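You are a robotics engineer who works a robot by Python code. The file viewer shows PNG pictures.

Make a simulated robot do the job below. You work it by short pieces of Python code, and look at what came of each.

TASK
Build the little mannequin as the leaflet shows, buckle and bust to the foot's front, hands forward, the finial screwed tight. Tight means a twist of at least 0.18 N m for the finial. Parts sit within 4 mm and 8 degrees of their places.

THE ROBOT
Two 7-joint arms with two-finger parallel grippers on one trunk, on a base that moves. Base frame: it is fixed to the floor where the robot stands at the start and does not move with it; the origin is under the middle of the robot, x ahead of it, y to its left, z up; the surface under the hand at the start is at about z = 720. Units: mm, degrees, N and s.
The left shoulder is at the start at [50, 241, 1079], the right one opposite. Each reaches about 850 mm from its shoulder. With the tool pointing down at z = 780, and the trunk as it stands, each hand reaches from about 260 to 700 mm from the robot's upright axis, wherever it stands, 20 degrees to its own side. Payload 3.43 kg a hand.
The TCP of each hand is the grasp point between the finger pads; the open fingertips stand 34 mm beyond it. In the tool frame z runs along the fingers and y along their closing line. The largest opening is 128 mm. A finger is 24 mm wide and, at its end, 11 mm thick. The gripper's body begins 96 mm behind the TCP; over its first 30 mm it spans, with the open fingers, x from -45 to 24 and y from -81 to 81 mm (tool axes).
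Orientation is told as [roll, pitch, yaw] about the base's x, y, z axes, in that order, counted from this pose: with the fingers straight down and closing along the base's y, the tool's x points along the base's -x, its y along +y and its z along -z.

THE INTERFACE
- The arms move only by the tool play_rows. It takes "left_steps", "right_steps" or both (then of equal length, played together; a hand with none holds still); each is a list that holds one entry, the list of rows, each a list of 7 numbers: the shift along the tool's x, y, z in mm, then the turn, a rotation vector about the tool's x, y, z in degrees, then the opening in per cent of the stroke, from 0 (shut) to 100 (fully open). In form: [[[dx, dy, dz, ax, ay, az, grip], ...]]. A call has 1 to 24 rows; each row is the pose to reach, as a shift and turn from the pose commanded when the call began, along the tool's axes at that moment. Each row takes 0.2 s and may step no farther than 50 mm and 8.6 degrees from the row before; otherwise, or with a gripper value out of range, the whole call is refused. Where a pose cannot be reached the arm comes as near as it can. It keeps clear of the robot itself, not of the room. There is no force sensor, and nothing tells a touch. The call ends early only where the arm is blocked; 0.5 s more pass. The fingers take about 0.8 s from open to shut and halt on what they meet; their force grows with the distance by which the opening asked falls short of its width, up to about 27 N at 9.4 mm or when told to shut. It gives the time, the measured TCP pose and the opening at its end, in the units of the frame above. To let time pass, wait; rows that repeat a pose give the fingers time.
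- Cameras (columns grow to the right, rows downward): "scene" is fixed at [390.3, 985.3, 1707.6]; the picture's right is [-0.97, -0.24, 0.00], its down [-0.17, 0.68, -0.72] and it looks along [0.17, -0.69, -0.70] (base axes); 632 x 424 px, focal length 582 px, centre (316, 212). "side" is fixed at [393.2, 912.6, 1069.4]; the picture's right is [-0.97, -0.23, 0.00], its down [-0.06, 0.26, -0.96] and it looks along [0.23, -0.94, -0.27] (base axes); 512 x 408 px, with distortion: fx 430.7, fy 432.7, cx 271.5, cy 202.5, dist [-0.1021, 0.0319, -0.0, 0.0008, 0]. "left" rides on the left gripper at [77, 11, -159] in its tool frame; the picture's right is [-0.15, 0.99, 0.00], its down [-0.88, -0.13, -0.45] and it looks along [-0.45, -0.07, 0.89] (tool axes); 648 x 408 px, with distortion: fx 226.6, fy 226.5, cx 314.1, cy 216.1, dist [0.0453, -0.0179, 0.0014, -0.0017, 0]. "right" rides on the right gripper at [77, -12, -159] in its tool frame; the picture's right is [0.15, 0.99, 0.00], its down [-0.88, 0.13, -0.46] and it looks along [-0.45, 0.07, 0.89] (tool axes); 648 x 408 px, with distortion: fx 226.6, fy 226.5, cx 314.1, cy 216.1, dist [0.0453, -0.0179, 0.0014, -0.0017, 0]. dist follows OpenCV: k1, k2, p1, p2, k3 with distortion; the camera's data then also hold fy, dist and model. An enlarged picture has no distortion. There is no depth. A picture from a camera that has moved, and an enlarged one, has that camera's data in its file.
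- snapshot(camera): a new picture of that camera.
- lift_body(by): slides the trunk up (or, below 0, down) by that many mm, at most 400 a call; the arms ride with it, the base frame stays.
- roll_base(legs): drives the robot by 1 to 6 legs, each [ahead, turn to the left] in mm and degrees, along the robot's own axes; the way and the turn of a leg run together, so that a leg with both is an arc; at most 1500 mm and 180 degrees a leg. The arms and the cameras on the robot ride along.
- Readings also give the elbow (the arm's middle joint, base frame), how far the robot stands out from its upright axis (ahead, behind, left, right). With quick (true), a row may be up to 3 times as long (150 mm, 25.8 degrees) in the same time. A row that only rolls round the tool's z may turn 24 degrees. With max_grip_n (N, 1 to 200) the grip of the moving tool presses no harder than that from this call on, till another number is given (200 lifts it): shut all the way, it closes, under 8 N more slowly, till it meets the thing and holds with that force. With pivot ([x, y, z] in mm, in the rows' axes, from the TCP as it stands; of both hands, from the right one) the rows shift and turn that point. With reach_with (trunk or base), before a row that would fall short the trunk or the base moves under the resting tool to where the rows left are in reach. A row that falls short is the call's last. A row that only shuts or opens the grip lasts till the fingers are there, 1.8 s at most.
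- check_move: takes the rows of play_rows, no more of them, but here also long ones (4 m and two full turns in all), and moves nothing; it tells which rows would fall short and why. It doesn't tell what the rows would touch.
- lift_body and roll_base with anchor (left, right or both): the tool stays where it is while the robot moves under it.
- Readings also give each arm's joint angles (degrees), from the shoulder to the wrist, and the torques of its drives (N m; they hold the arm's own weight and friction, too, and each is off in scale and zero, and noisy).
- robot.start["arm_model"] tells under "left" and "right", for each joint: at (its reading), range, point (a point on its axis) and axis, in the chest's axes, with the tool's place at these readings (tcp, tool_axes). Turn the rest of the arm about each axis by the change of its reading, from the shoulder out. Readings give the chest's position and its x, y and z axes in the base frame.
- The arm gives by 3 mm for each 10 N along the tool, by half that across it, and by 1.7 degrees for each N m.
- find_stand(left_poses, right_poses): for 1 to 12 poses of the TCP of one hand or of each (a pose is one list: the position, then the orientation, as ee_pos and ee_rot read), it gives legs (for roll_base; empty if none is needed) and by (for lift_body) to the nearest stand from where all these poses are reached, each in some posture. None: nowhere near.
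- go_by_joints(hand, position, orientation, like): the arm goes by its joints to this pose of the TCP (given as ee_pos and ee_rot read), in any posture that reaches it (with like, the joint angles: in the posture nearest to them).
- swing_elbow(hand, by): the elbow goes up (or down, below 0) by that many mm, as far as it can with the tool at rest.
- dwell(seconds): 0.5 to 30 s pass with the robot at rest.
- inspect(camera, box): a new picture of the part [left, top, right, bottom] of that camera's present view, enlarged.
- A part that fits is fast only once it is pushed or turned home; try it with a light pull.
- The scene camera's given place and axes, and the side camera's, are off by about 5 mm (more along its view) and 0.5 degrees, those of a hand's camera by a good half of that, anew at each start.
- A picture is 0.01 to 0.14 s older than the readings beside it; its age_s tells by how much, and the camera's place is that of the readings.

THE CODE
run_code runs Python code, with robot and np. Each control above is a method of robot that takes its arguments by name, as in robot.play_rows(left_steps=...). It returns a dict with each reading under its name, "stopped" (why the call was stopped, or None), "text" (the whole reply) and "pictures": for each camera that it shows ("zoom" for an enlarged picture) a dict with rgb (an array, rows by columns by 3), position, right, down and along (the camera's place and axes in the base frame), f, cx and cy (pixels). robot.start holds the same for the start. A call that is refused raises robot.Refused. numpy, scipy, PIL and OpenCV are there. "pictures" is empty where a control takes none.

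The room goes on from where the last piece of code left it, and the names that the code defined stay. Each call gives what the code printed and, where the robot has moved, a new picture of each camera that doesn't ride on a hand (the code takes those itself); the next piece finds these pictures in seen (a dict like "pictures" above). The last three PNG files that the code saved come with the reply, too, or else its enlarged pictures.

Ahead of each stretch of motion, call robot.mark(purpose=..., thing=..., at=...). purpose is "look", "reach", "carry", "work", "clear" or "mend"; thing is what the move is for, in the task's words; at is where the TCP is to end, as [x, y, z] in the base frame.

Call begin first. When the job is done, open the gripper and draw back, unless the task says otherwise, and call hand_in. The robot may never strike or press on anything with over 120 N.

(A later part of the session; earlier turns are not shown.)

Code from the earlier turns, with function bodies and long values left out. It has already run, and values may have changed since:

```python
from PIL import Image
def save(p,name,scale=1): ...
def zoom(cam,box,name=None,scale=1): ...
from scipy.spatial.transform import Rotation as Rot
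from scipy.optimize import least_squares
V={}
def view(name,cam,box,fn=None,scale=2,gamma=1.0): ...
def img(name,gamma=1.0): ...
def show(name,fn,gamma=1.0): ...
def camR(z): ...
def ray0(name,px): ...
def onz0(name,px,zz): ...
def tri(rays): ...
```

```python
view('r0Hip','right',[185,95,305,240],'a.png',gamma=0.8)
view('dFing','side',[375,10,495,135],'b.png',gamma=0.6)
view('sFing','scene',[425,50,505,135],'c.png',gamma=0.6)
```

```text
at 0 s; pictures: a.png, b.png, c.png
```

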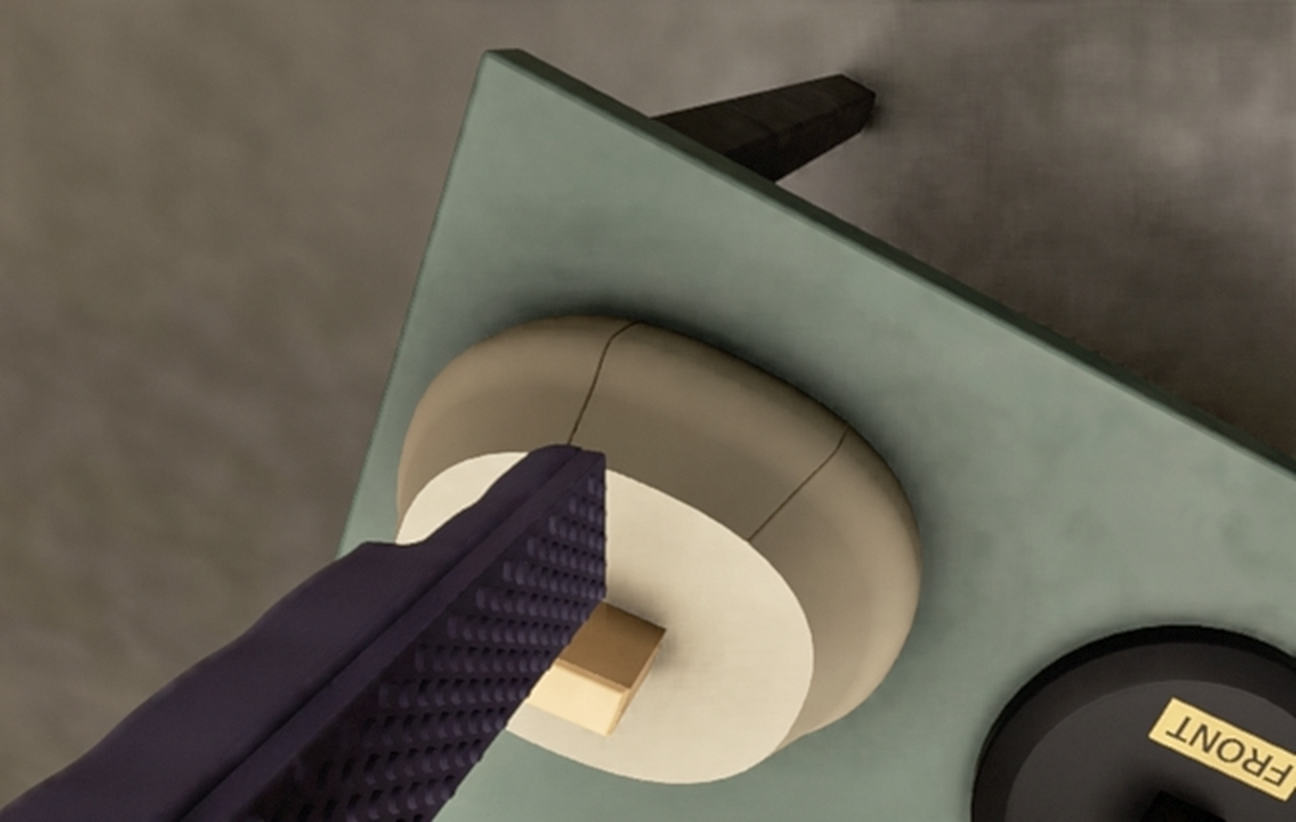

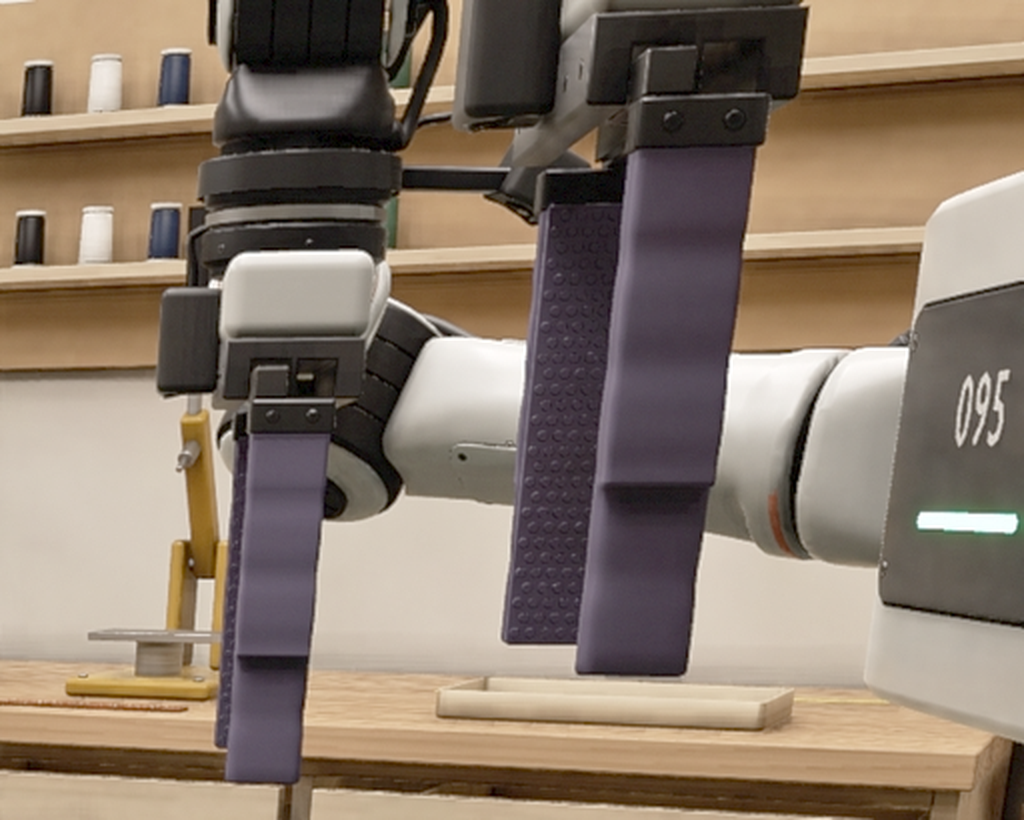

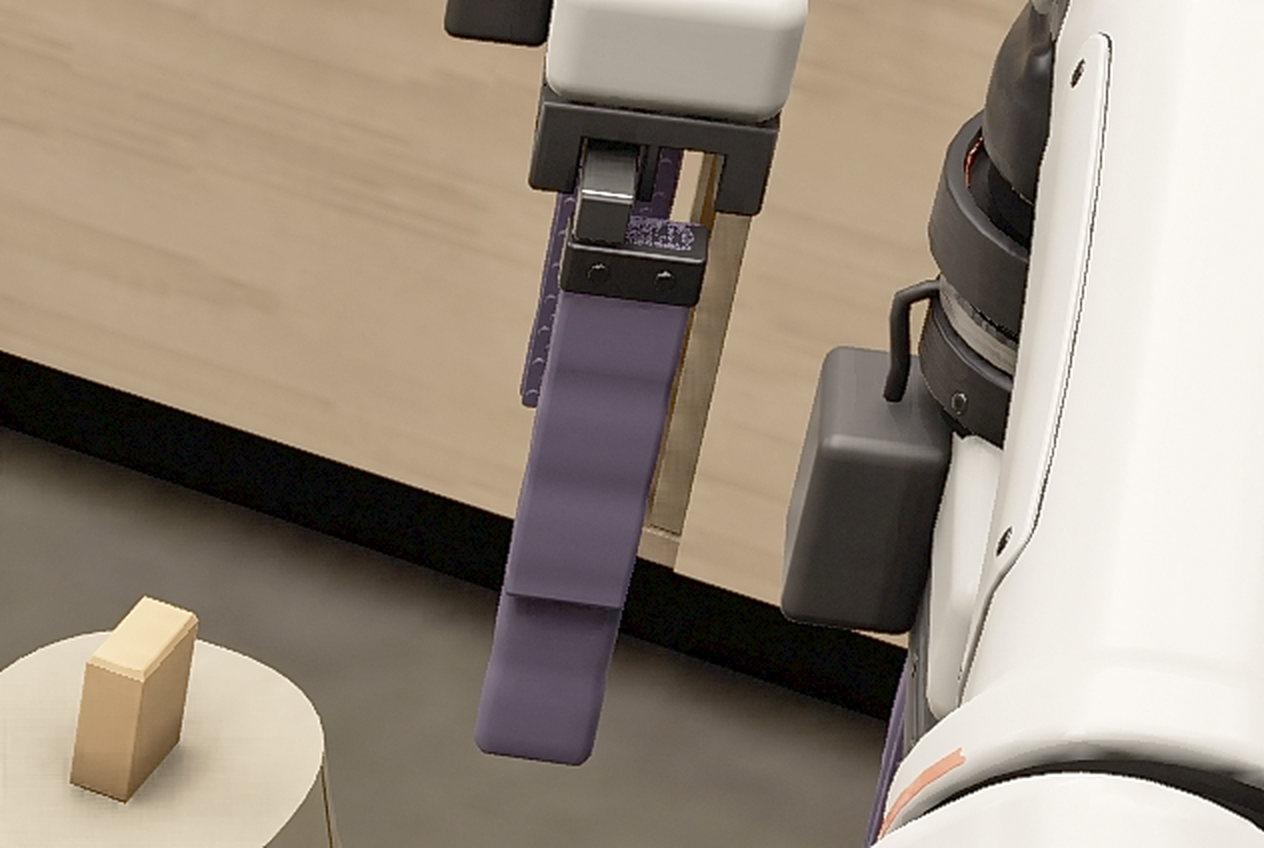

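```python
np.set_printoptions(precision=4,suppress=True,linewidth=150)
for i in range(2):
    r=robot.snapshot(camera='right'); print(r['text']); print(r.keys())
    p=r['pictures']['right']; print({k:v for k,v in p.items() if k!='rgb'})
r=robot.inspect(camera='right',box=[100,100,200,200]); print(r['text'])
print({k:v for k,v in robot.start.items() if k not in('pictures','arm_model','text')})
print([m for m in dir(robot) if not m.startswith('_')])
```

```text
taken
dict_keys(['stopped', 'text', 'taken', 'pictures'])
{'position': array([ 266.2, -157.9, 1163.8]), 'right': array([-0.1467,  0.9892,  0.0004]), 'down': array([0.8809, 0.1305, 0.455 ]), 'along': array([ 0.4501,  0.067 , -0.8904]), 'f': 226.6, 'cx': 314.1, 'cy': 216.1, 'fy': 226.5, 'dist': array([ 0.0453, -0.0179,  0.0014, -0.0017,  0.    ]), 'model': 'radial', 'age_s': 0.039}
taken
dict_keys(['stopped', 'text', 'taken', 'pictures'])
{'position': array([ 266.2, -157.9, 1163.8]), 'right': array([-0.1467,  0.9892,  0.0004]), 'down': array([0.8809, 0.1305, 0.455 ]), 'along': array([ 0.4501,  0.067 , -0.8904]), 'f': 226.6, 'cx': 314.1, 'cy': 216.1, 'fy': 226.5, 'dist': array([ 0.0453, -0.0179,  0.0014, -0.0017,  0.    ]), 'model': 'radial', 'age_s': 0.039}
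4.18 times; it has an f, cx and cy of its own
{'stopped': None, 'clock': 0.0, 'left_ee_pos': [273.2, 135.5, 1062.7], 'left_ee_rot': [-0.1, 0.0, -0.1], 'left_opening': 127.9, 'left_joint angles': [118.4, 39.0, -72.2, 122.1, -50.8, 105.8, -87.6], 'left_joint torques': [9.57, -0.49, 4.37, -4.26, -0.06, 0.02, 0.03], 'left_elbow': [272.7, 419.5, 1201.4], 'right_ee_pos': [340.9, -146.5, 1006.3], 'right_ee_rot': [-0.1, 0.0, 0.0], 'right_opening': 128.1, 'right_joint angles': [94.4, 37.0, -61.6, 118.2, -70.8, 115.2, -93.7], 'right_joint torques': [8.42, -0.17, 6.78, -1.5, -0.05, -0.06, -0.1], 'right_elbow': [304.3, -414.6, 1109.4], 'trunk travel left (down, up)': [-250.0, 151.0], 'robot x, y, heading': [0.3, -0.2, 0.2], 'stands out': [387.0, 280.0, 487.0, 483.0], 'chest position': [-0.2, -0.5, 1079.1], 'chest axes': [[1.0, 0.0, 0.0], [0.0, 1.0, 0.0], [0.0, 0.0, 1.0]]}
['Refused', 'start']
at 0 s; pictures: 034_zoom.png
```

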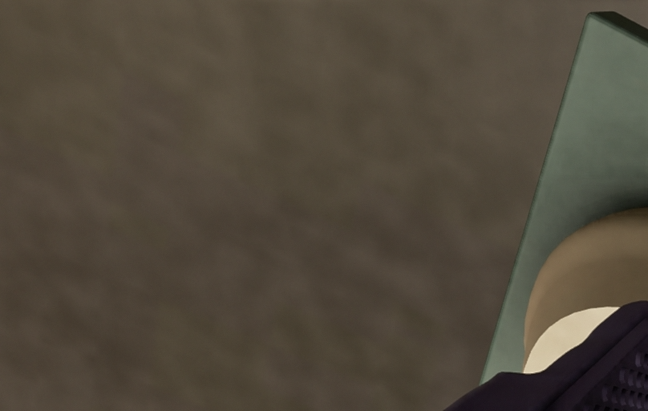

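```python
view('l0F','left',[210,160,420,280],'a.png',gamma=0.7)
view('r0C','right',[440,230,570,330],'b.png',gamma=0.8)
view('sC','scene',[200,310,330,410],'c.png',gamma=0.8)
```

```text
at 0 s; pictures: a.png, b.png, c.png
```

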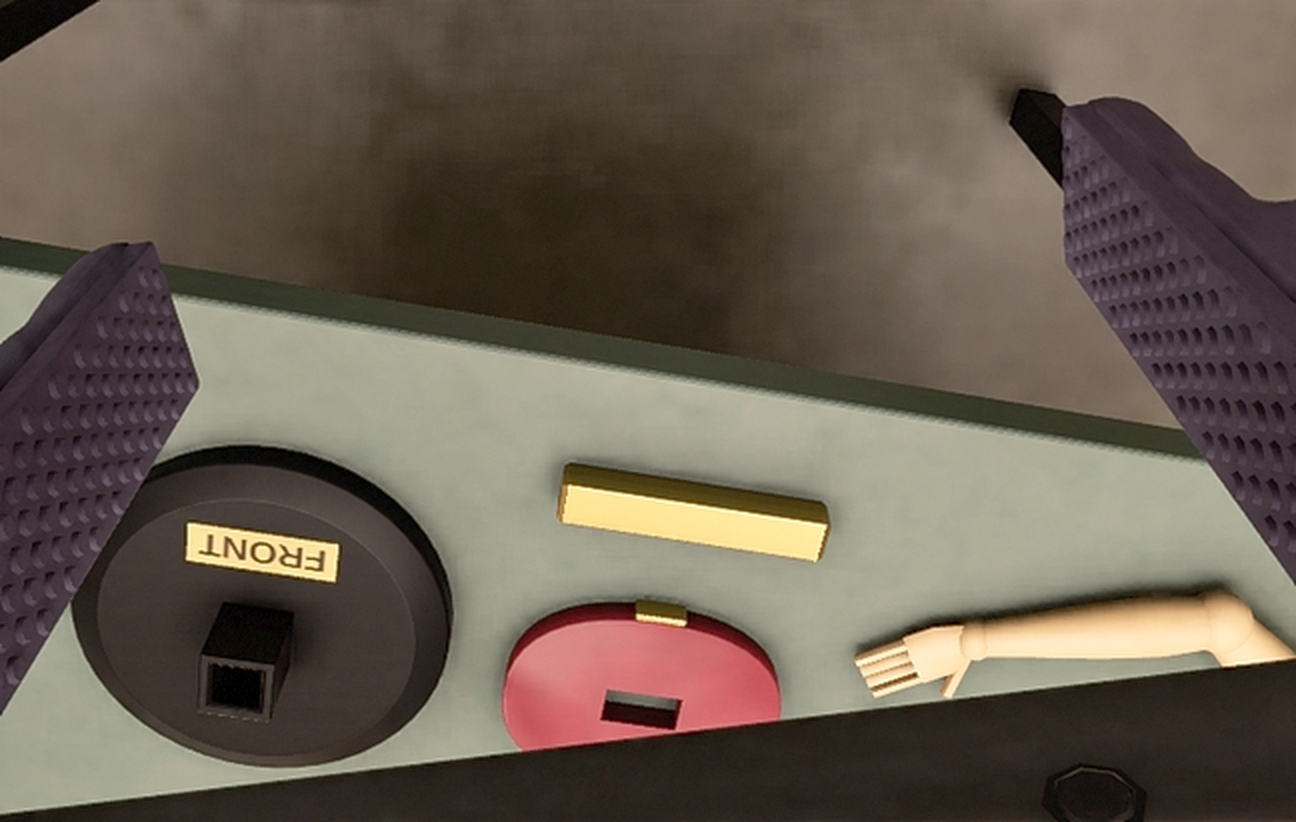

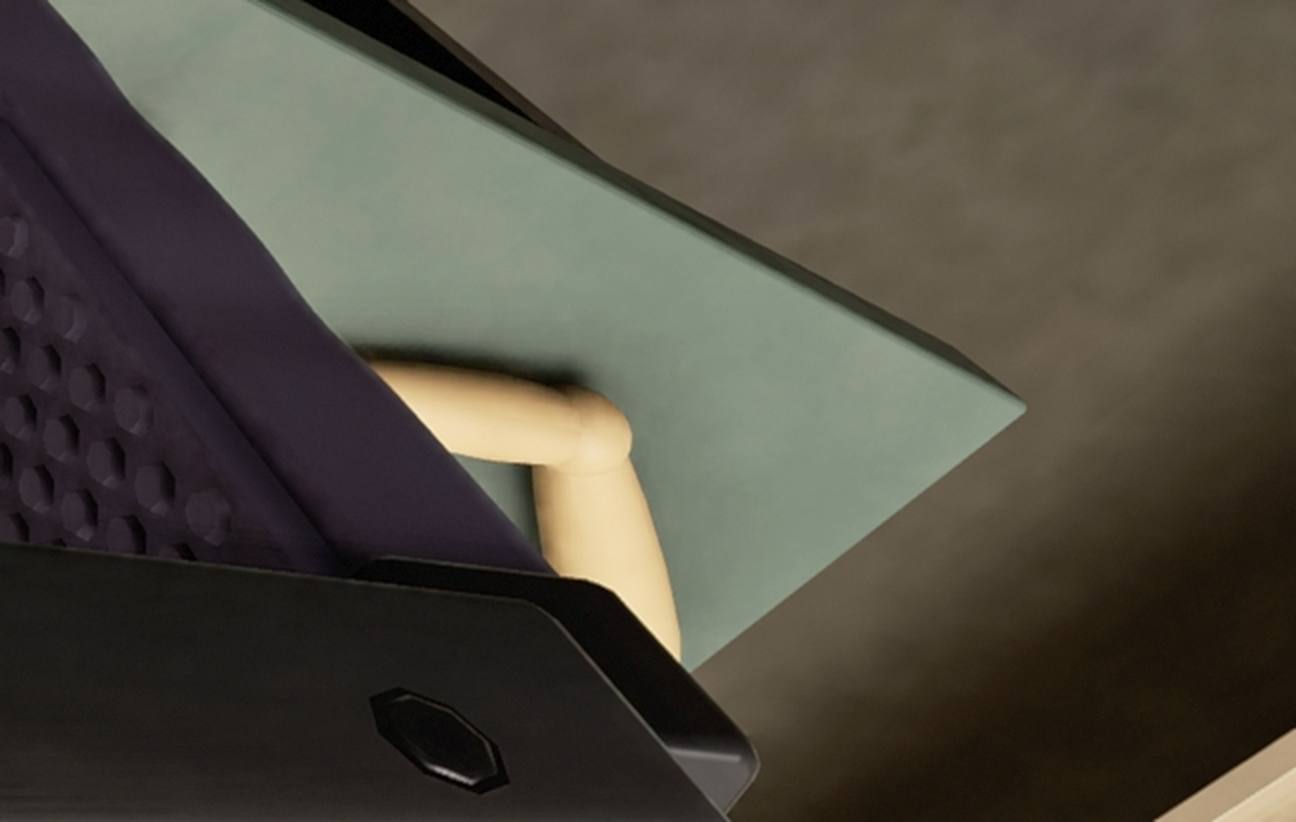

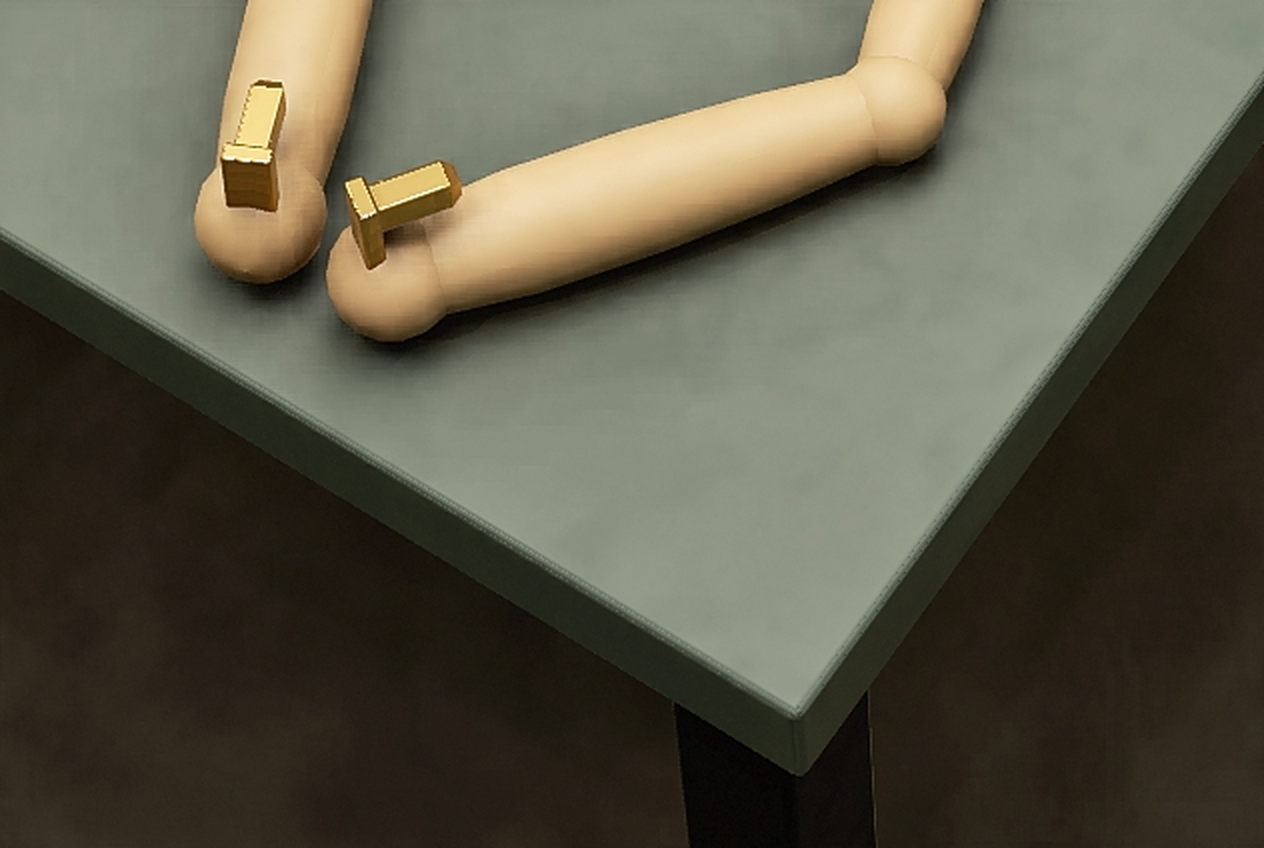

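```python
np.set_printoptions(precision=1,suppress=True,linewidth=150)
R0=np.diag([-1.,1.,-1.])
def rpy2R(r): return Rot.from_euler('xyz',r,degrees=True).as_matrix()@R0
def R2rpy(R): return Rot.from_matrix(R@R0.T).as_euler('xyz',degrees=True)
CAMS=['scene','side','left','right']
CORR={c:np.zeros(6) for c in CAMS}
ST={}   # station corrections
for n,z in V.items(): z['st']=(z['cam']+'0') if z['cam'] in('left','right') else None
def campose(name,corr=None,st=None):
    z=V[name]; c=(corr or CORR)[z['cam']]
    if 'R' not in z: z['R']=camR(z)
    R=z['R']; p=np.array(z['position'],float)
    s=(st if st is not None else ST).get(z.get('st'))
    if s is not None:
        p=p+s[3:]; R=Rot.from_rotvec(np.radians(s[:3])).as_matrix()@R
    return p+R@c[3:], R@Rot.from_rotvec(np.radians(c[:3])).as_matrix()
def proj(name,P,corr=None,st=None,pose=None):
    z=V[name]; p,R=pose or campose(name,corr,st)
    q=(np.asarray(P,float)-p)@R
    return np.stack([(q[...,0]/q[...,2]*z['f']+z['cx']),(q[...,1]/q[...,2]*z.get('fy',z['f'])+z['cy'])],-1)*z['scale']
def ray(name,px):
    z=V[name]; s=z['scale']; p,R=campose(name)
    d=R@np.array([(px[0]/s-z['cx'])/z['f'],(px[1]/s-z['cy'])/z.get('fy',z['f']),1.0])
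    return p,d/np.linalg.norm(d)
def onz(name,px,zz):
    o,d=ray(name,px); return o+d*(zz-o[2])/d[2]
def T(**kw):
    return tri([ray(n,px) for n,px in kw.items()])
OBS={
'lab++':dict(sFoot=(723,536),r0Foot=(654,340),l0Foot=(441,389),dFoot=(598,457)),
'lab-+':dict(sFoot=(809,573),r0Foot=(692,288),l0Foot=(446,335),dFoot=(689,475)),
'lab--':dict(sFoot=(961,387),r0Foot=(492,193),l0Foot=(227,303),dFoot=(829,381)),
'lab+-':dict(sFoot=(876,351),r0Foot=(455,248),l0Foot=(225,358),dFoot=(742,364)),
'soc++':dict(sFoot=(551,260),r0Foot=(525,525),l0Foot=(346,591),dFoot=(412,210)),
'soc-+':dict(sFoot=(687,315),r0Foot=(583,445),l0Foot=(353,508),dFoot=(551,236)),
'soc--':dict(sFoot=(764,227),r0Foot=(485,400),l0Foot=(246,493),dFoot=(621,196)),
'soc+-':dict(sFoot=(629,173),r0Foot=(428,483),l0Foot=(241,578),dFoot=(486,173)),
'bel++':dict(sBelt=(407,368),r0Foot=(982,677),l0Foot=(933,603),dMid=(236,601)),
'bel-+':dict(sBelt=(481,402),r0Foot=(1017,638),l0Foot=(942,559),dMid=(276,612)),
'bel--':dict(sBelt=(566,300),r0Foot=(926,598),l0Foot=(833,545),dMid=(326,582)),
'bel+-':dict(sBelt=(494,267),r0Foot=(891,636),l0Foot=(825,588),dMid=(287,572)),
'tab--':dict(sHip=(1160,507),r0Hip=(485,52)),
'tab-+':dict(sC=(799,716),r0C=(1028,407)),
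'tenb-+':dict(sHip=(676,303),r0Hip=(666,629),dMid=(826,167)),
'tenb++':dict(sHip=(618,284),dMid=(792,163)),
'pin':dict(sBust=(540,68),dBust=(484,17)),
'shL':dict(sBust=(363,576),dBust=(243,408)),
'shR':dict(sBust=(811,68),dBust=(743,196)),
}
TOOL={'left0':(np.array([273.1,135.5,1062.8]),rpy2R([-0.06,-0.04,-0.02])),'right0':(np.array([342.2,-146.6,1005.7]),rpy2R([0,0,0.03]))}
# finger observations: (view, station, tool point(xsign,y,z), px, sigma)
FOBS=[('r0Foot','right0',(1,64,34),(871,11)),('r0Foot','right0',(-1,64,34),(812,197)),
('r0Hip','right0',(1,-64,34),(605,452)),('r0Hip','right0',(-1,-64,34),(607,597)),
('l0F','left0',(1,-64,34),(152,241)),('l0F','left0',(-1,-64,34),(199,384)),('l0F','left0',(1,64,34),(1064,107)),('l0F','left0',(-1,64,34),(1065,263)),
('dFing','left0',(-1,-64,34),(501,644)),('dFing','right0',(-1,-64,34),(215,748)),('sFing','right0',(-1,-64,34),(519,406)),
('dFing','left0',(-1,72,34),(575,674)),('dFing','left0',(1,72,34),(687,675)),('dFing','right0',(-1,72,34),(225,781)),('dFing','right0',(1,72,34),(299,783)),
('sFing','right0',(-1,72,34),(474,752)),('sFing','right0',(1,72,34),(589,767))]
LEVEL=[['lab++','lab-+','lab--','lab+-'],['soc++','soc-+','soc--','soc+-'],['bel++','bel-+','bel--','bel+-'],['tab--','tab-+']]
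PT={}
def BA(verbose=True):
    global CORR,ST,FW
    names=list(OBS); sts=sorted({V[v]['st'] for o in OBS.values() for v in o if V[v].get('st')}|{f[1] for f in FOBS})
    x0=np.concatenate([np.concatenate([CORR[c] for c in CAMS]),np.concatenate([ST.get(s,np.zeros(6)) for s in sts]),[12,34,8],np.concatenate([T(**OBS[n])[0] for n in names])])
    def un(x):
        corr={c:x[6*i:6*i+6] for i,c in enumerate(CAMS)}; k=24
        st={s:x[k+6*i:k+6*i+6] for i,s in enumerate(sts)}; k+=6*len(sts)
        fw=x[k:k+3]; k+=3
        return corr,st,fw,{n:x[k+3*i:k+3*i+3] for i,n in enumerate(names)}
    def res(x,rep=False):
        corr,st,fw,P=un(x); r=[]; cache={}
        def cp(v):
            if v not in cache: cache[v]=campose(v,corr,st)
            return cache[v]
        for n in names:
            for v,px in OBS[n].items():
                e=proj(v,P[n],pose=cp(v))-px; r+=list(e/1.5)
                if rep and np.abs(e).max()>3: print('  res',n,v,e)
        for v,s,(sx,y,zz),px in FOBS:
            p,R=TOOL[s]; yy=y if abs(y)!=72 else np.sign(y)*(64+fw[2])
            Pw=p+R@np.array([sx*fw[0],yy,fw[1]])
            if V[v].get('st')==s:
                e=proj(v,Pw,pose=campose(v,corr,{}))-px; sg=4
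            else:
                e=proj(v,Pw+st[s][3:],pose=cp(v))-px; sg=3
            r+=list(e/sg)
            if rep and np.abs(e).max()>3: print('  fres',v,s,sx,y,e)
        for c in CAMS:
            k=1 if c in('scene','side') else 0.55
            r+=list(corr[c][:3]/(0.4*k))+list(corr[c][3:]/(np.array([4,4,7])*k))
        for s in sts: r+=list(st[s][:3]/0.08)+list(st[s][3:]/0.6)
        r+=list((fw-[12,34,9])/[1,1,3])
        for g in LEVEL:
            zs=np.array([P[n][2] for n in g]); r+=list((zs-zs.mean())/0.3)
        return np.array(r)
    s=least_squares(res,x0,loss='soft_l1',f_scale=2.0)
    CORR,ST,FW,P=un(s.x); PT.update(P)
    if verbose:
        res(s.x,True); print('cost',s.cost,len(s.fun))
        for c in CAMS: print(c,np.round(CORR[c],2).tolist())
        for k in ST: print(k,np.round(ST[k],2).tolist())
        print('fw',FW)
        cov=np.linalg.inv(s.jac.T@s.jac); sd=un(np.sqrt(np.diag(cov)))[3]
        for n in names: print(n,P[n],sd[n])
BA()
```

```text
fres r0Foot right0 -1 64 [-2.   3.3]
  fres r0Hip right0 1 -64 [ 3.9 -0.2]
  fres l0F left0 -1 -64 [3.2 2.1]
cost 24.07884787633695 213
scene [-0.04, 0.11, 0.03, -1.19, -0.6, -4.04]
side [0.04, -0.04, 0.18, 3.4, -4.95, 4.34]
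left [-0.1, 0.04, 0.22, 4.61, 0.61, 5.98]
right [0.07, 0.01, -0.15, 2.45, -2.66, 2.21]
left0 [-0.01, -0.01, -0.04, 0.2, -0.2, -0.16]
right0 [-0.02, 0.0, 0.02, -0.17, 0.25, 0.04]
fw [11.9 33.7 11.4]
lab++ [509.4 -22.6 742. ] [1.  0.9 1.6]
lab-+ [492.3 -16.7 742. ] [1.  0.9 1.6]
lab-- [472.9 -73.4 742. ] [1.  0.9 1.6]
lab+- [490.  -79.5 742.1] [1.  0.9 1.6]
soc++ [548.8 -52.7 776.2] [1.1 0.9 1.5]
soc-+ [521.8 -43.4 776.1] [1.  0.9 1.5]
soc-- [512.3 -70.4 776.3] [1.  0.9 1.5]
soc+- [539.4 -79.7 776.3] [1.1 0.9 1.5]
bel++ [612.6 102.8 735.8] [1.4 1.1 1.7]
bel-+ [596.3 108.1 735.8] [1.3 1.  1.7]
bel-- [585.9  76.9 736. ] [1.3 1.  1.7]
bel+- [601.9  71.4 735.9] [1.3 1.  1.7]
tab-- [ 296.3 -321.2  721. ] [1.  1.6 2. ]
tab-+ [571.4 485.  720.9] [1.7 1.9 2. ]
tenb-+ [ 430.8 -236.7  826.5] [0.9 1.1 1.5]
tenb++ [ 446.  -241.   826.6] [0.9 2.  1.8]
pin [894.4 191.5 945.3] [2.4 1.9 2. ]
shL [919.1 283.9 850. ] [2.6 1.9 2.2]
shR [870.9  96.6 871.3] [2.2 1.9 2. ]
at 0 s; pictures: none, as the robot has not moved
```

```python
view('sPeg','scene',[208,312,258,352],'a.png')
view('dPeg','side',[120,285,180,335],'b.png',gamma=0.8)
view('sRob','scene',[440,120,632,424],'c.png',gamma=0.8)
```

```text
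at 0 s; pictures: a.png, b.png, c.png
```

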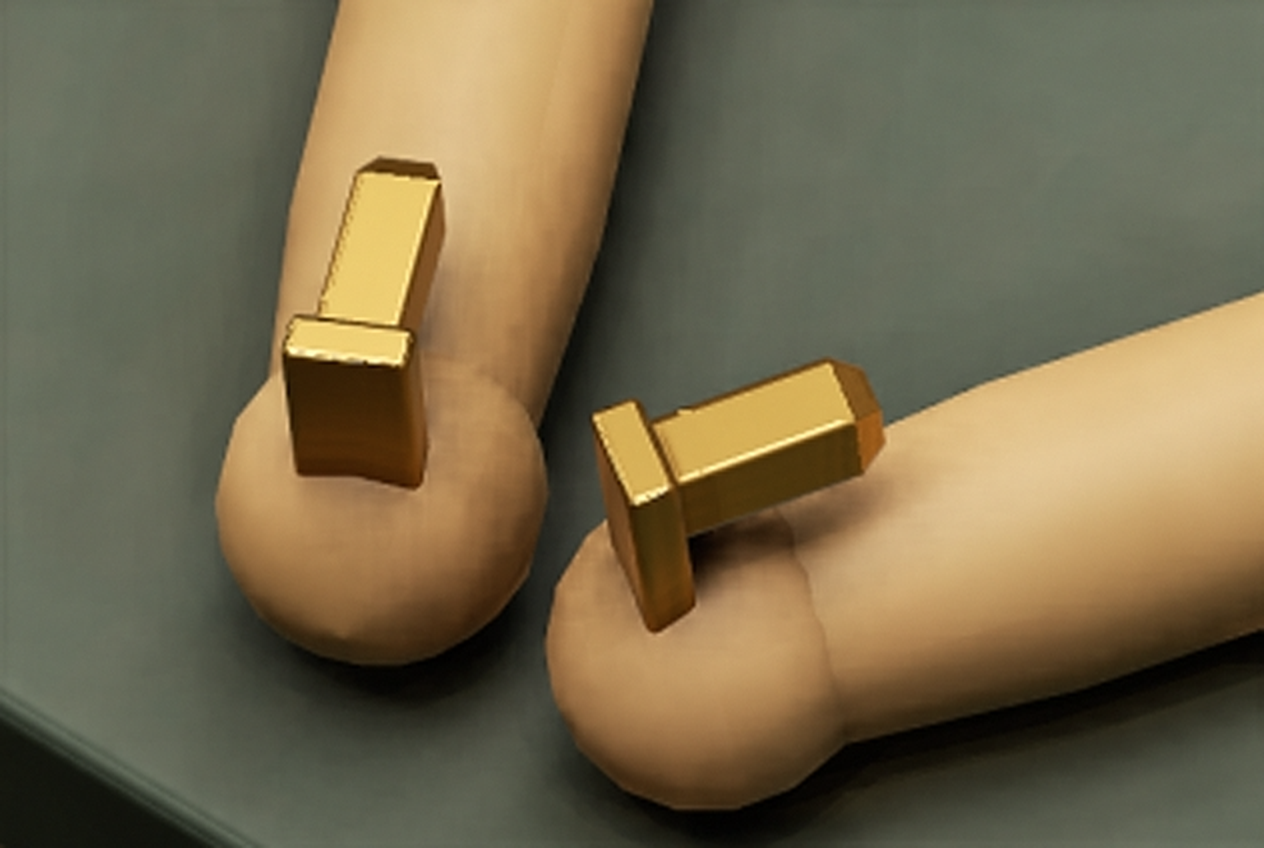

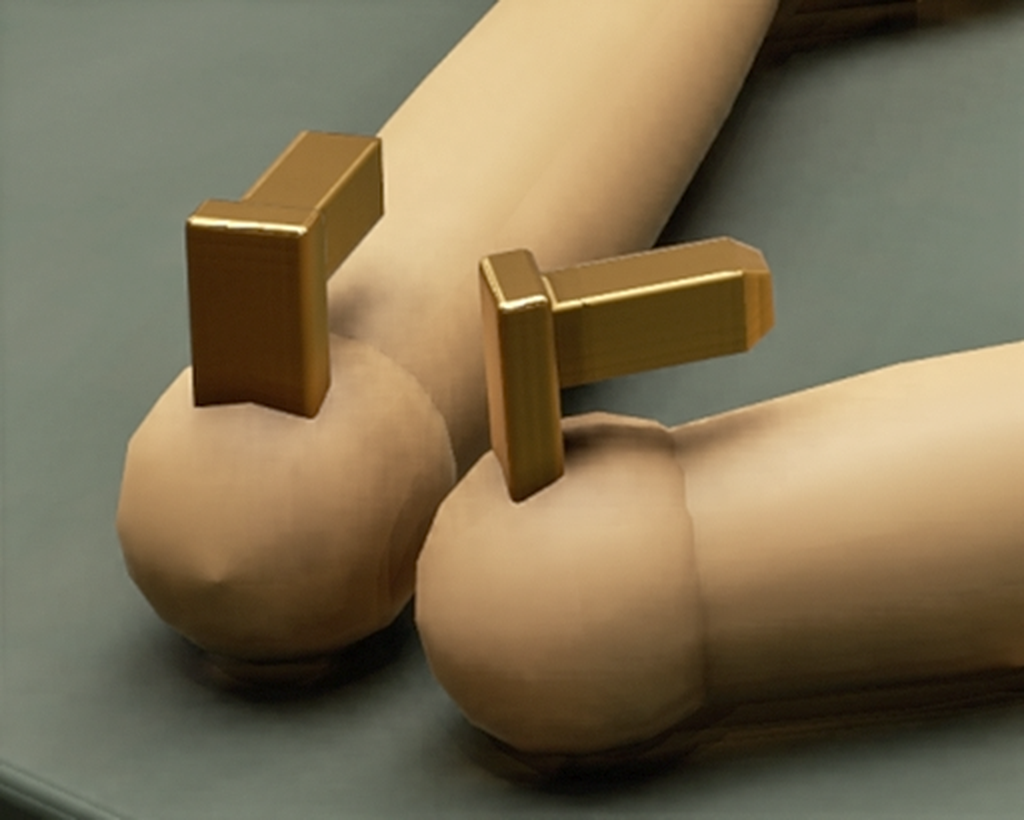

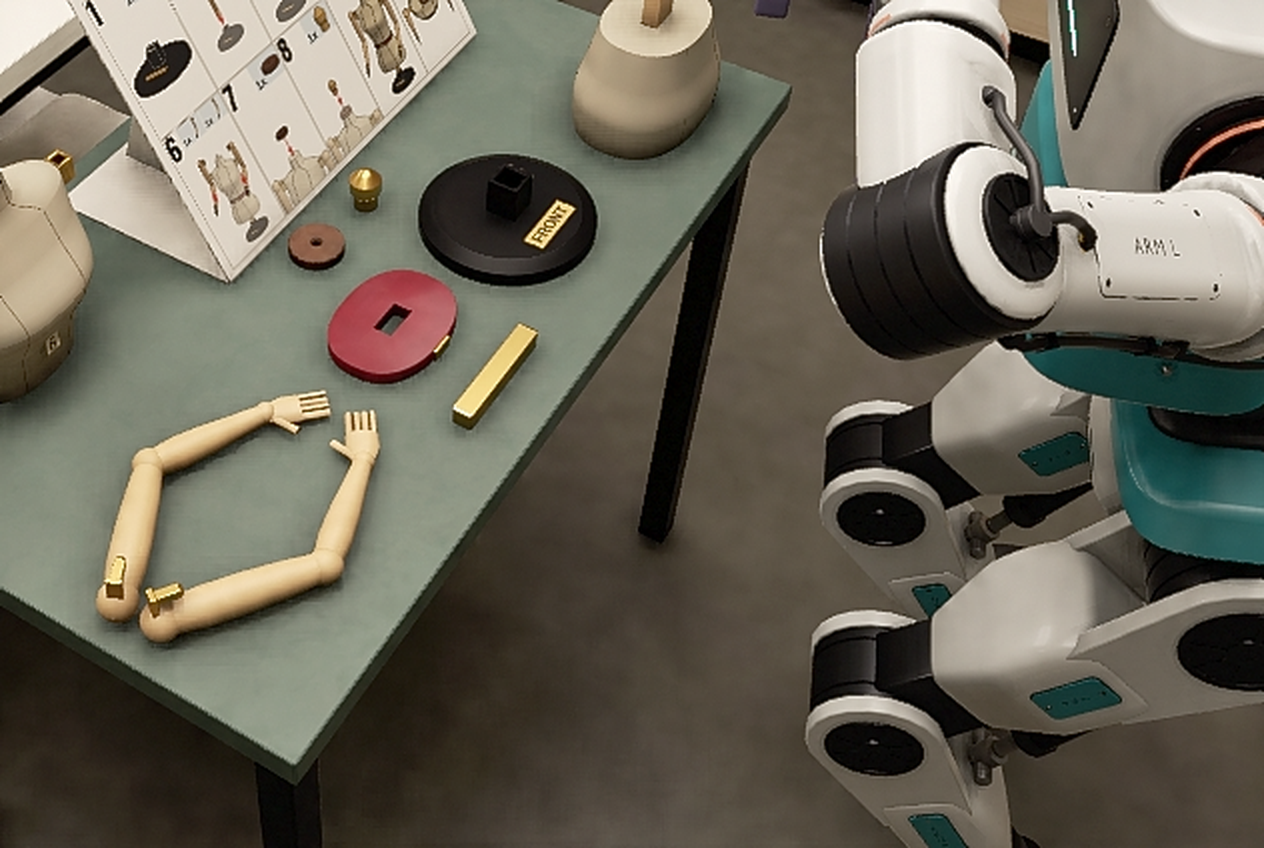

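```python
def P_(label,**kw):
    p,e=T(**kw); print(label,p,'err',e); return p
def rad(name,P,rpx):
    p,R=campose(name); return rpx/V[name]['scale']/V[name]['f']*((P-p)@R[:,2])
A_ball=P_('A ball',sPeg=(382,508),dPeg=(287,500)); print(rad('sPeg',A_ball,165),rad('dPeg',A_ball,168))
B_ball=P_('B ball',sPeg=(706,652),dPeg=(580,588)); print(rad('sPeg',B_ball,160),rad('dPeg',B_ball,165))
A_elb=P_('A elbow',sArms=(366,290),dArms=(313,302)); print(rad('sArms',A_elb,45))
B_elb=P_('B elbow',sArms=(882,590),dArms=(795,477)); print(rad('sArms',B_elb,50))
A_wr=P_('A wrist',sArms=(704,141),dArms=(657,232))
B_wr=P_('B wrist',sArms=(989,283),dArms=(918,312))
A_tip=P_('A tip',sArms=(887,118),dArms=(827,228))
B_tip=P_('B tip',sArms=(980,146),dArms=(912,243))
a1=P_('A plate top rear L',sPeg=(283,352),dPeg=(186,222))
a2=P_('A plate top rear R',sPeg=(405,366),dPeg=(302,234))
a3=P_('A plate top front R',sPeg=(415,333),dPeg=(324,210))
a4=P_('A plate top front L',sPeg=(294,316),dPeg=(207,200))
a5=P_('A peg end top L',sPeg=(357,171),dPeg=(303,131))
a6=P_('A peg end top R',sPeg=(442,181),dPeg=(381,138))
b1=P_('B plate top rear far',sPeg=(592,413),dPeg=(480,259))
b2=P_('B plate top rear near',sPeg=(634,506),dPeg=(503,310))
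b3=P_('B plate top front near',sPeg=(675,486),dPeg=(550,301))
b4=P_('B plate top front far',sPeg=(637,401),dPeg=(529,249))
b5=P_('B peg end top far',sPeg=(829,359),dPeg=(726,237))
b6=P_('B peg end top near',sPeg=(856,424),dPeg=(744,272))
b7=P_('B peg end bot near',sPeg=(862,474),dPeg=(747,351))
b8=P_('B peg tip top near',sPeg=(882,412),dPeg=(771,275))
b9=P_('B peg tip bot near',sPeg=(886,441),dPeg=(774,323))
b10=P_('B peg root top near',sPeg=(678,484),dPeg=(555,310))
for n,v in [('A up',A_elb-A_ball),('B up',B_elb-B_ball),('A fore',A_wr-A_elb),('B fore',B_wr-B_elb),('A peg',(a5+a6-a3-a4)/2),('B peg',(b5+b6-b3-b4)/2),('Bpeg2',b6-b10)]:
    print(n,np.linalg.norm(v).round(1),np.degrees(np.arctan2(v[1],v[0])).round(1),np.degrees(np.arcsin(v[2]/np.linalg.norm(v))).round(1))
view('sShL','scene',[133,215,163,243],'a.png')
view('dShL','side',[58,190,90,220],'b.png')
view('sShR','scene',[150,165,215,200],'c.png')
```

```text
A ball [723.2 403.5 737.8] err [0. 0.]
15.26520938220806 15.759521357181702
B ball [688.9 411.1 737.7] err [0. 0.]
14.66082462469032 15.118438905614292
A elbow [744.3 281.5 738.6] err [0.4 0.4]
11.767804256468466
B elbow [588.5 338.7 736.7] err [0.3 0.3]
12.388995018579916
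A wrist [673.9 207.7 733.7] err [0.1 0.1]
B wrist [587.6 234.1 730.4] err [0.3 0.3]
A tip [629.2 184.8 729.5] err [0.1 0.1]
B tip [602.1 187.9 728.9] err [0.1 0.1]
A plate top rear L [727.1 408.9 769.1] err [0.2 0.2]
A plate top rear R [716.1 407.3 768.4] err [0.2 0.2]
A plate top front R [716.1 404.  769.1] err [0. 0.]
A plate top front L [727.4 405.  769.3] err [0.1 0.1]
A peg end top L [728.1 387.5 767.3] err [0.1 0.1]
A peg end top R [720.3 386.6 767.1] err [0.2 0.2]
B plate top rear far [697.9 408.  768.5] err [0.1 0.1]
B plate top rear near [690.7 416.7 769. ] err [0. 0.]
B plate top front near [688.  413.5 768.5] err [0. 0.]
B plate top front far [694.1 406.  768.9] err [0. 0.]
B peg end top far [679.5 396.5 766.9] err [0.1 0.1]
B peg end top near [674.6 402.6 767.2] err [0.1 0.1]
B peg end bot near [674.9 402.6 759.2] err [0. 0.]
B peg tip top near [673.3 399.9 765.6] err [0. 0.]
B peg tip bot near [673.5 399.7 760.6] err [0.1 0.1]
B peg root top near [688.3 412.3 766.8] err [0. 0.]
A up 123.8 -80.2 0.4
B up 123.8 -144.2 -0.5
A fore 102.1 -133.6 -2.7
B fore 104.8 -90.5 -3.5
A peg 17.8 -82.0 -6.5
B peg 17.4 -143.8 -5.4
Bpeg2 16.7 -144.7 1.2
at 0 s; pictures: a.png, b.png, c.png
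```

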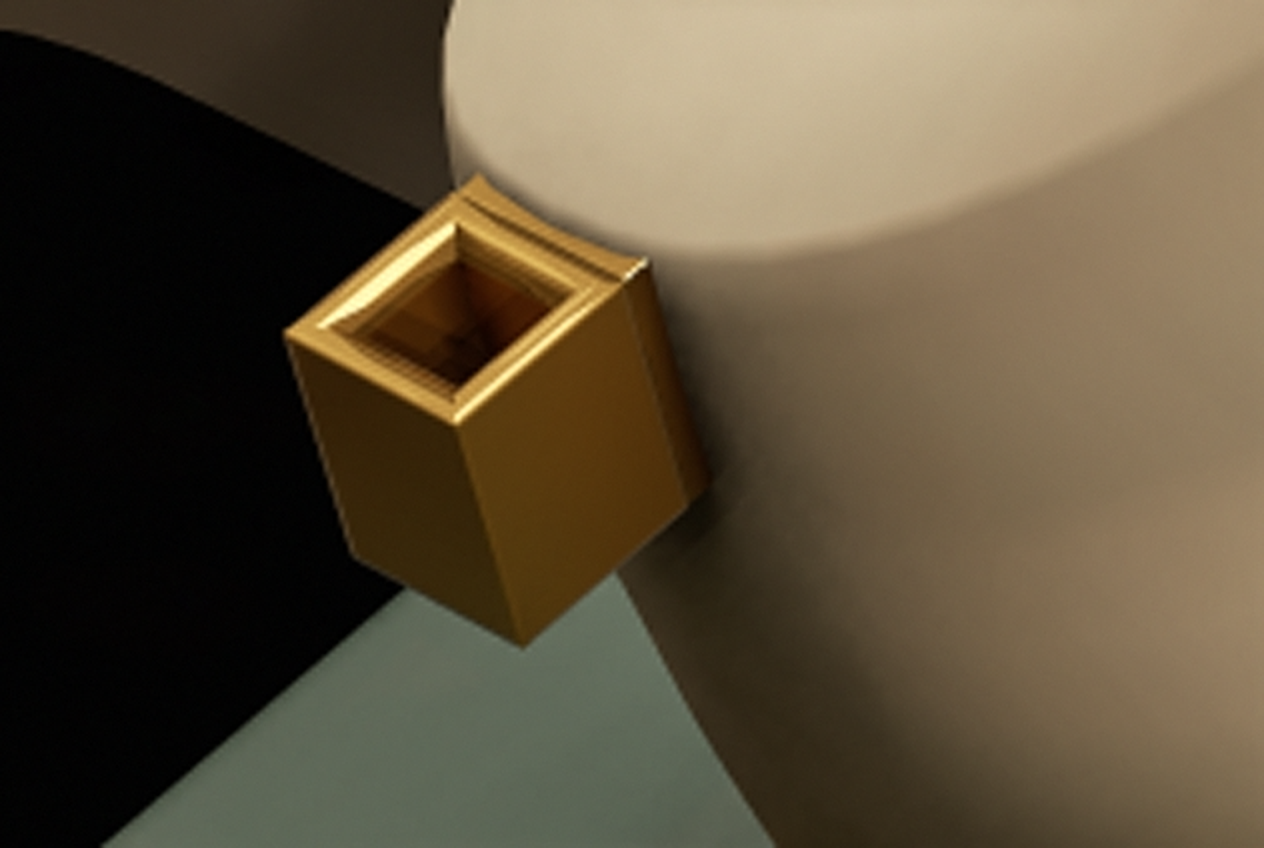

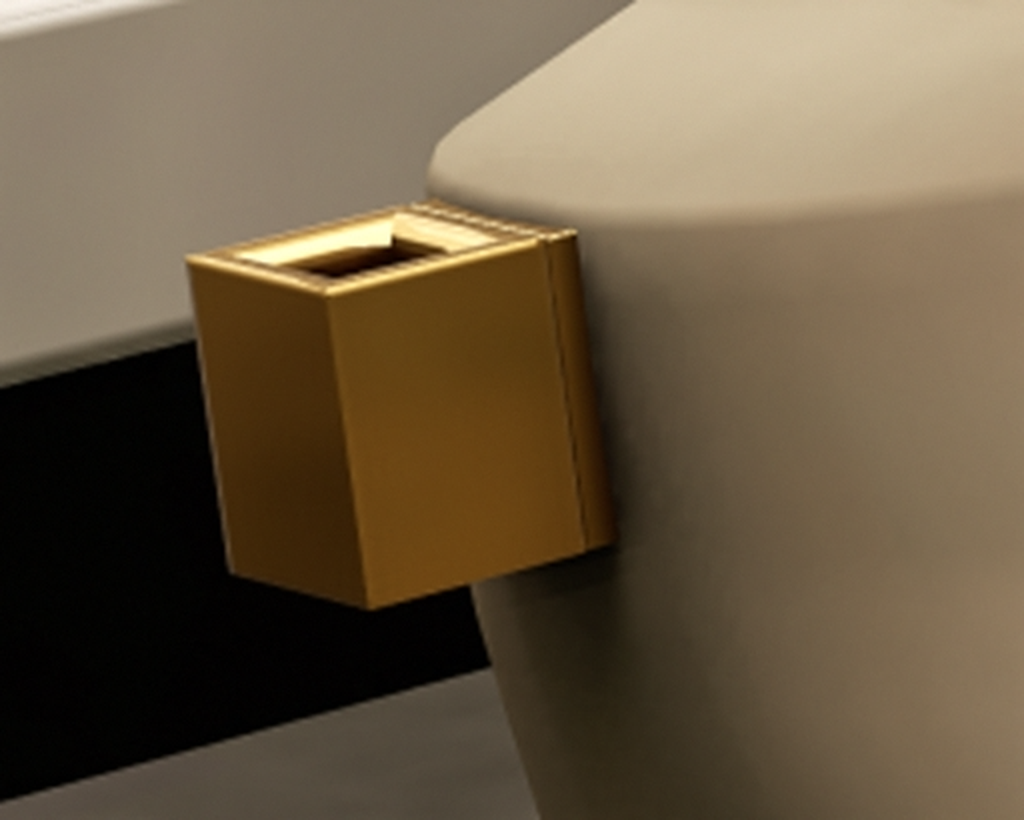

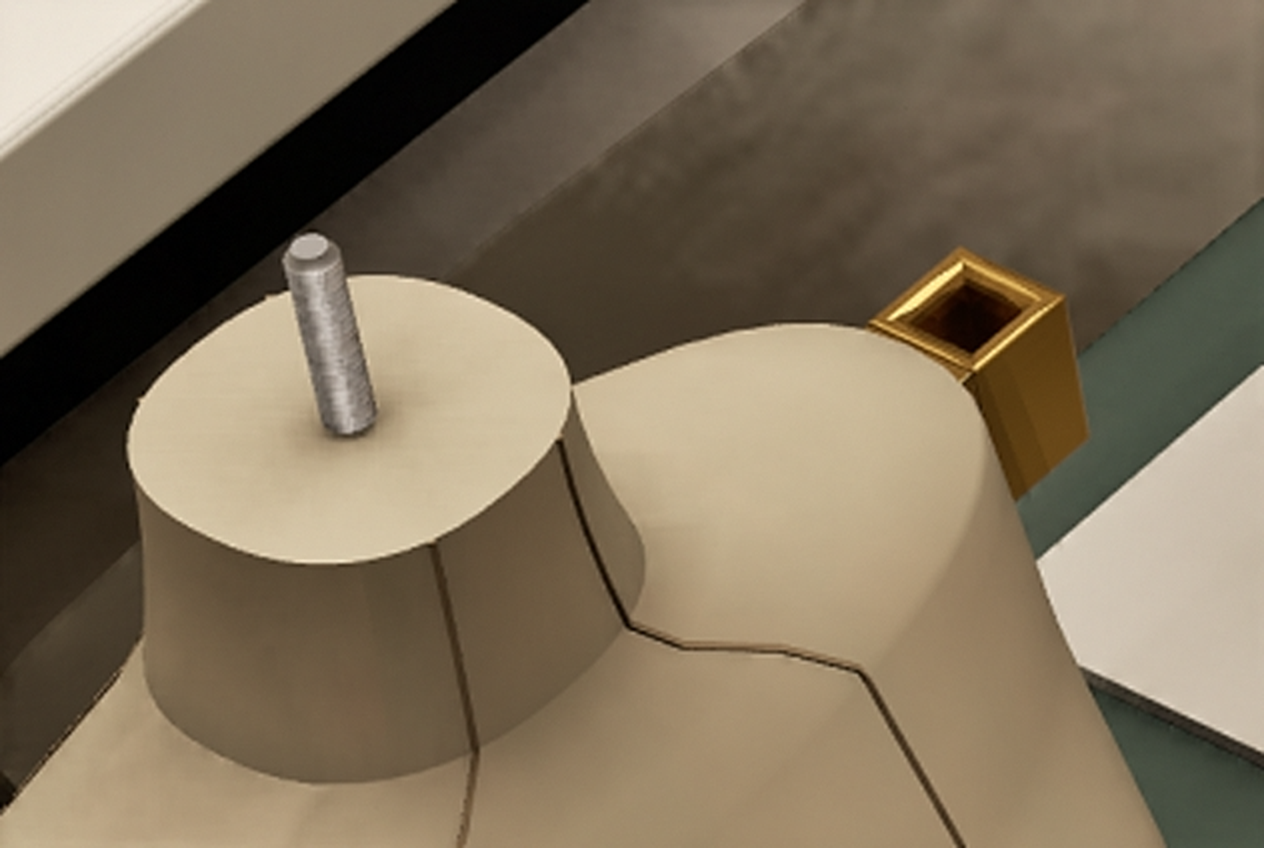

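```python
s1=P_('shL top back outer',sShL=(284,332),dShL=(186,258))
s2=P_('shL top front outer',sShL=(456,424),dShL=(328,294))
s3=P_('shL top front inner',sShL=(626,287),dShL=(547,240))
s4=P_('shL top back inner',sShL=(457,197),dShL=(407,208))
s5=P_('shL bot front outer',sShL=(524,648),dShL=(368,610))
shL=(s1+s2+s3+s4)/4; print('shL',shL)
zs=shL[2]
q=[onz('sShR',p,zs) for p in [(961,246),(1064,298),(974,372),(873,320)]]; print(q); shR=np.mean(q,0); print('shR',shR,np.linalg.norm(shL-shR),(shL+shR)/2,np.degrees(np.arctan2(*(shL-shR)[[1,0]]))-90)
print('mouth',[onz('sShL',p,zs) for p in [(316,328),(456,402),(594,292),(457,222)]])
pin=P_('pin top',sShR=(310,245),dBust=(484,16)); pb=P_('pin base',sShR=(351,420),dBust=(491,93))
print('pin r',rad('sShR',pb,28))
zn=pb[2]
print('neck top',[onz('sShR',p,zn)-pb for p in [(127,440),(573,385),(320,564),(385,275),(436,543),(560,440)]])
n1=P_('neck base seam1',sShR=(476,748),dBust=(517,201)); n2=P_('neck base seam2',sShR=(629,625),dBust=(584,187))
P_('neck top seam1',sShR=(436,543),dBust=(510,109));P_('neck top seam2',sShR=(560,440),dBust=(567,97))
P_('seam sh1',sBust=(586,401),dBust=(477,289));P_('seam sh2',sBust=(767,243),dBust=(672,241))
P_('seam bot1',sBust=(724,773),dBust=(575,763));P_('seam bot2',sBust=(843,663),dBust=(705,708))
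P_('label',sBust=(796,628),dBust=(654,611))
# post
for k,a,b,c in [('-x,-y',(1073,385),(777,248),None),('-x,+y',(808,725),(1152,309),None),('+x,+y',(733,686),(1138,358),None),('+x,-y',(997,355),(769,304),None)]:
    P_('post top '+k,sBelt=a,l0Foot=b)
P_('post end bot',sBelt=(803,782),dMid=(472,757)); P_('post end bot2',sBelt=(729,748),dMid=(428,745))
# tenon
for k,a,b in [('++',(635,165),(797,82)),('-+',(692,183),(829,86)),('--',(748,121),(857,74))]: P_('tenon top'+k,sHip=a,dMid=b)
P_('tenon b--',sHip=(729,243),dMid=(851,155))
cap=P_('cap',sCap=(779,715),dMid=(112,506)); print('cap r',rad('sCap',cap,101),'hole',rad('sCap',cap,23),rad('sCap',cap,15))
fin=P_('fin top',sCap=(956,455),dMid=(226,386)); print('fin r',rad('sCap',fin,60),rad('sCap',fin-[0,0,35],43))
view('dFin','side',[222,205,272,247],'a.png',gamma=0.8)
view('sFin','scene',[278,176,324,220],'b.png',gamma=0.8)
view('dLeaf','side',[145,105,295,250],'c.png')
```

```text
shL top back outer [933.2 279.8 872.3] err [0.3 0.3]
shL top front outer [918.5 284.6 872. ] err [0.2 0.2]
shL top front inner [912.9 270.4 872.3] err [0.2 0.2]
shL top back inner [927.6 265.4 872.3] err [0.2 0.2]
shL bot front outer [918.5 284.7 850.4] err [0.4 0.4]
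shL [923.  275.1 872.2]
[array([871.1,  97.6, 872.2]), array([856.4, 103.3, 872.2]), array([861.5, 117.6, 872.2]), array([875.9, 111.9, 872.2])]
shR [866.2 107.6 872.2] 176.83361043848737 [894.6 191.3 872.2] -18.74650732852183
mouth [array([931.1, 278.7, 872.2]), array([919.1, 282.7, 872.2]), array([914.7, 271.2, 872.2]), array([926.4, 267.3, 872.2])]
pin top [894.7 191.4 945.6] err [0.1 0.1]
pin base [894.  192.8 922.8] err [0.2 0.2]
pin r 2.93698632362859
neck top [array([21.3,  8.3,  0. ]), array([-20.6, -10.9,   0. ]), array([-6.3, 21.5,  0. ]), array([  5.9, -22.6,   0. ]), array([-16.7,  15.6,   0. ]), array([-22.7,  -2.4,   0. ])]
neck base seam1 [877.8 209.3 894.2] err [0.1 0.1]
neck base seam2 [869.8 187.4 894.1] err [0.1 0.1]
neck top seam1 [878.3 207.  921.2] err [0.1 0.1]
neck top seam2 [871.6 189.2 921.7] err [0.3 0.3]
seam sh1 [876.5 234.3 873.9] err [0.2 0.2]
seam sh2 [854.5 167.6 873.5] err [0.2 0.2]
seam bot1 [867.4 225.6 723.1] err [0.3 0.3]
seam bot2 [850.3 179.7 723.6] err [0.2 0.2]
label [847.4 206.4 767. ] err [0.5 0.5]
post top -x,-y [480.5  78.5 738.8] err [0.2 0.2]
post top -x,+y [515.2 178.1 738.9] err [0.3 0.3]
post top +x,+y [530.9 172.6 739.3] err [0. 0.]
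post top +x,-y [497.3  73.5 738.9] err [0.4 0.4]
post end bot [515.1 179.5 723. ] err [0.1 0.1]
post end bot2 [530.4 174.7 723.3] err [0.3 0.3]
tenon top++ [ 445.6 -240.6  863.5] err [0.3 0.3]
tenon top-+ [ 431.2 -237.1  862.9] err [0. 0.]
tenon top-- [ 420.3 -266.5  863.5] err [0.2 0.2]
tenon b-- [ 420.7 -265.9  826.3] err [0.1 0.1]
cap [685.9  13.3 733.6] err [0.1 0.1]
cap r 24.509836204909746 hole 5.581447848642814 3.6400746838974873
fin top [659.2 -57.5 762.7] err [0.2 0.2]
fin r 14.811568296943058 10.796119903344186
at 0 s; pictures: a.png, b.png, c.png
```

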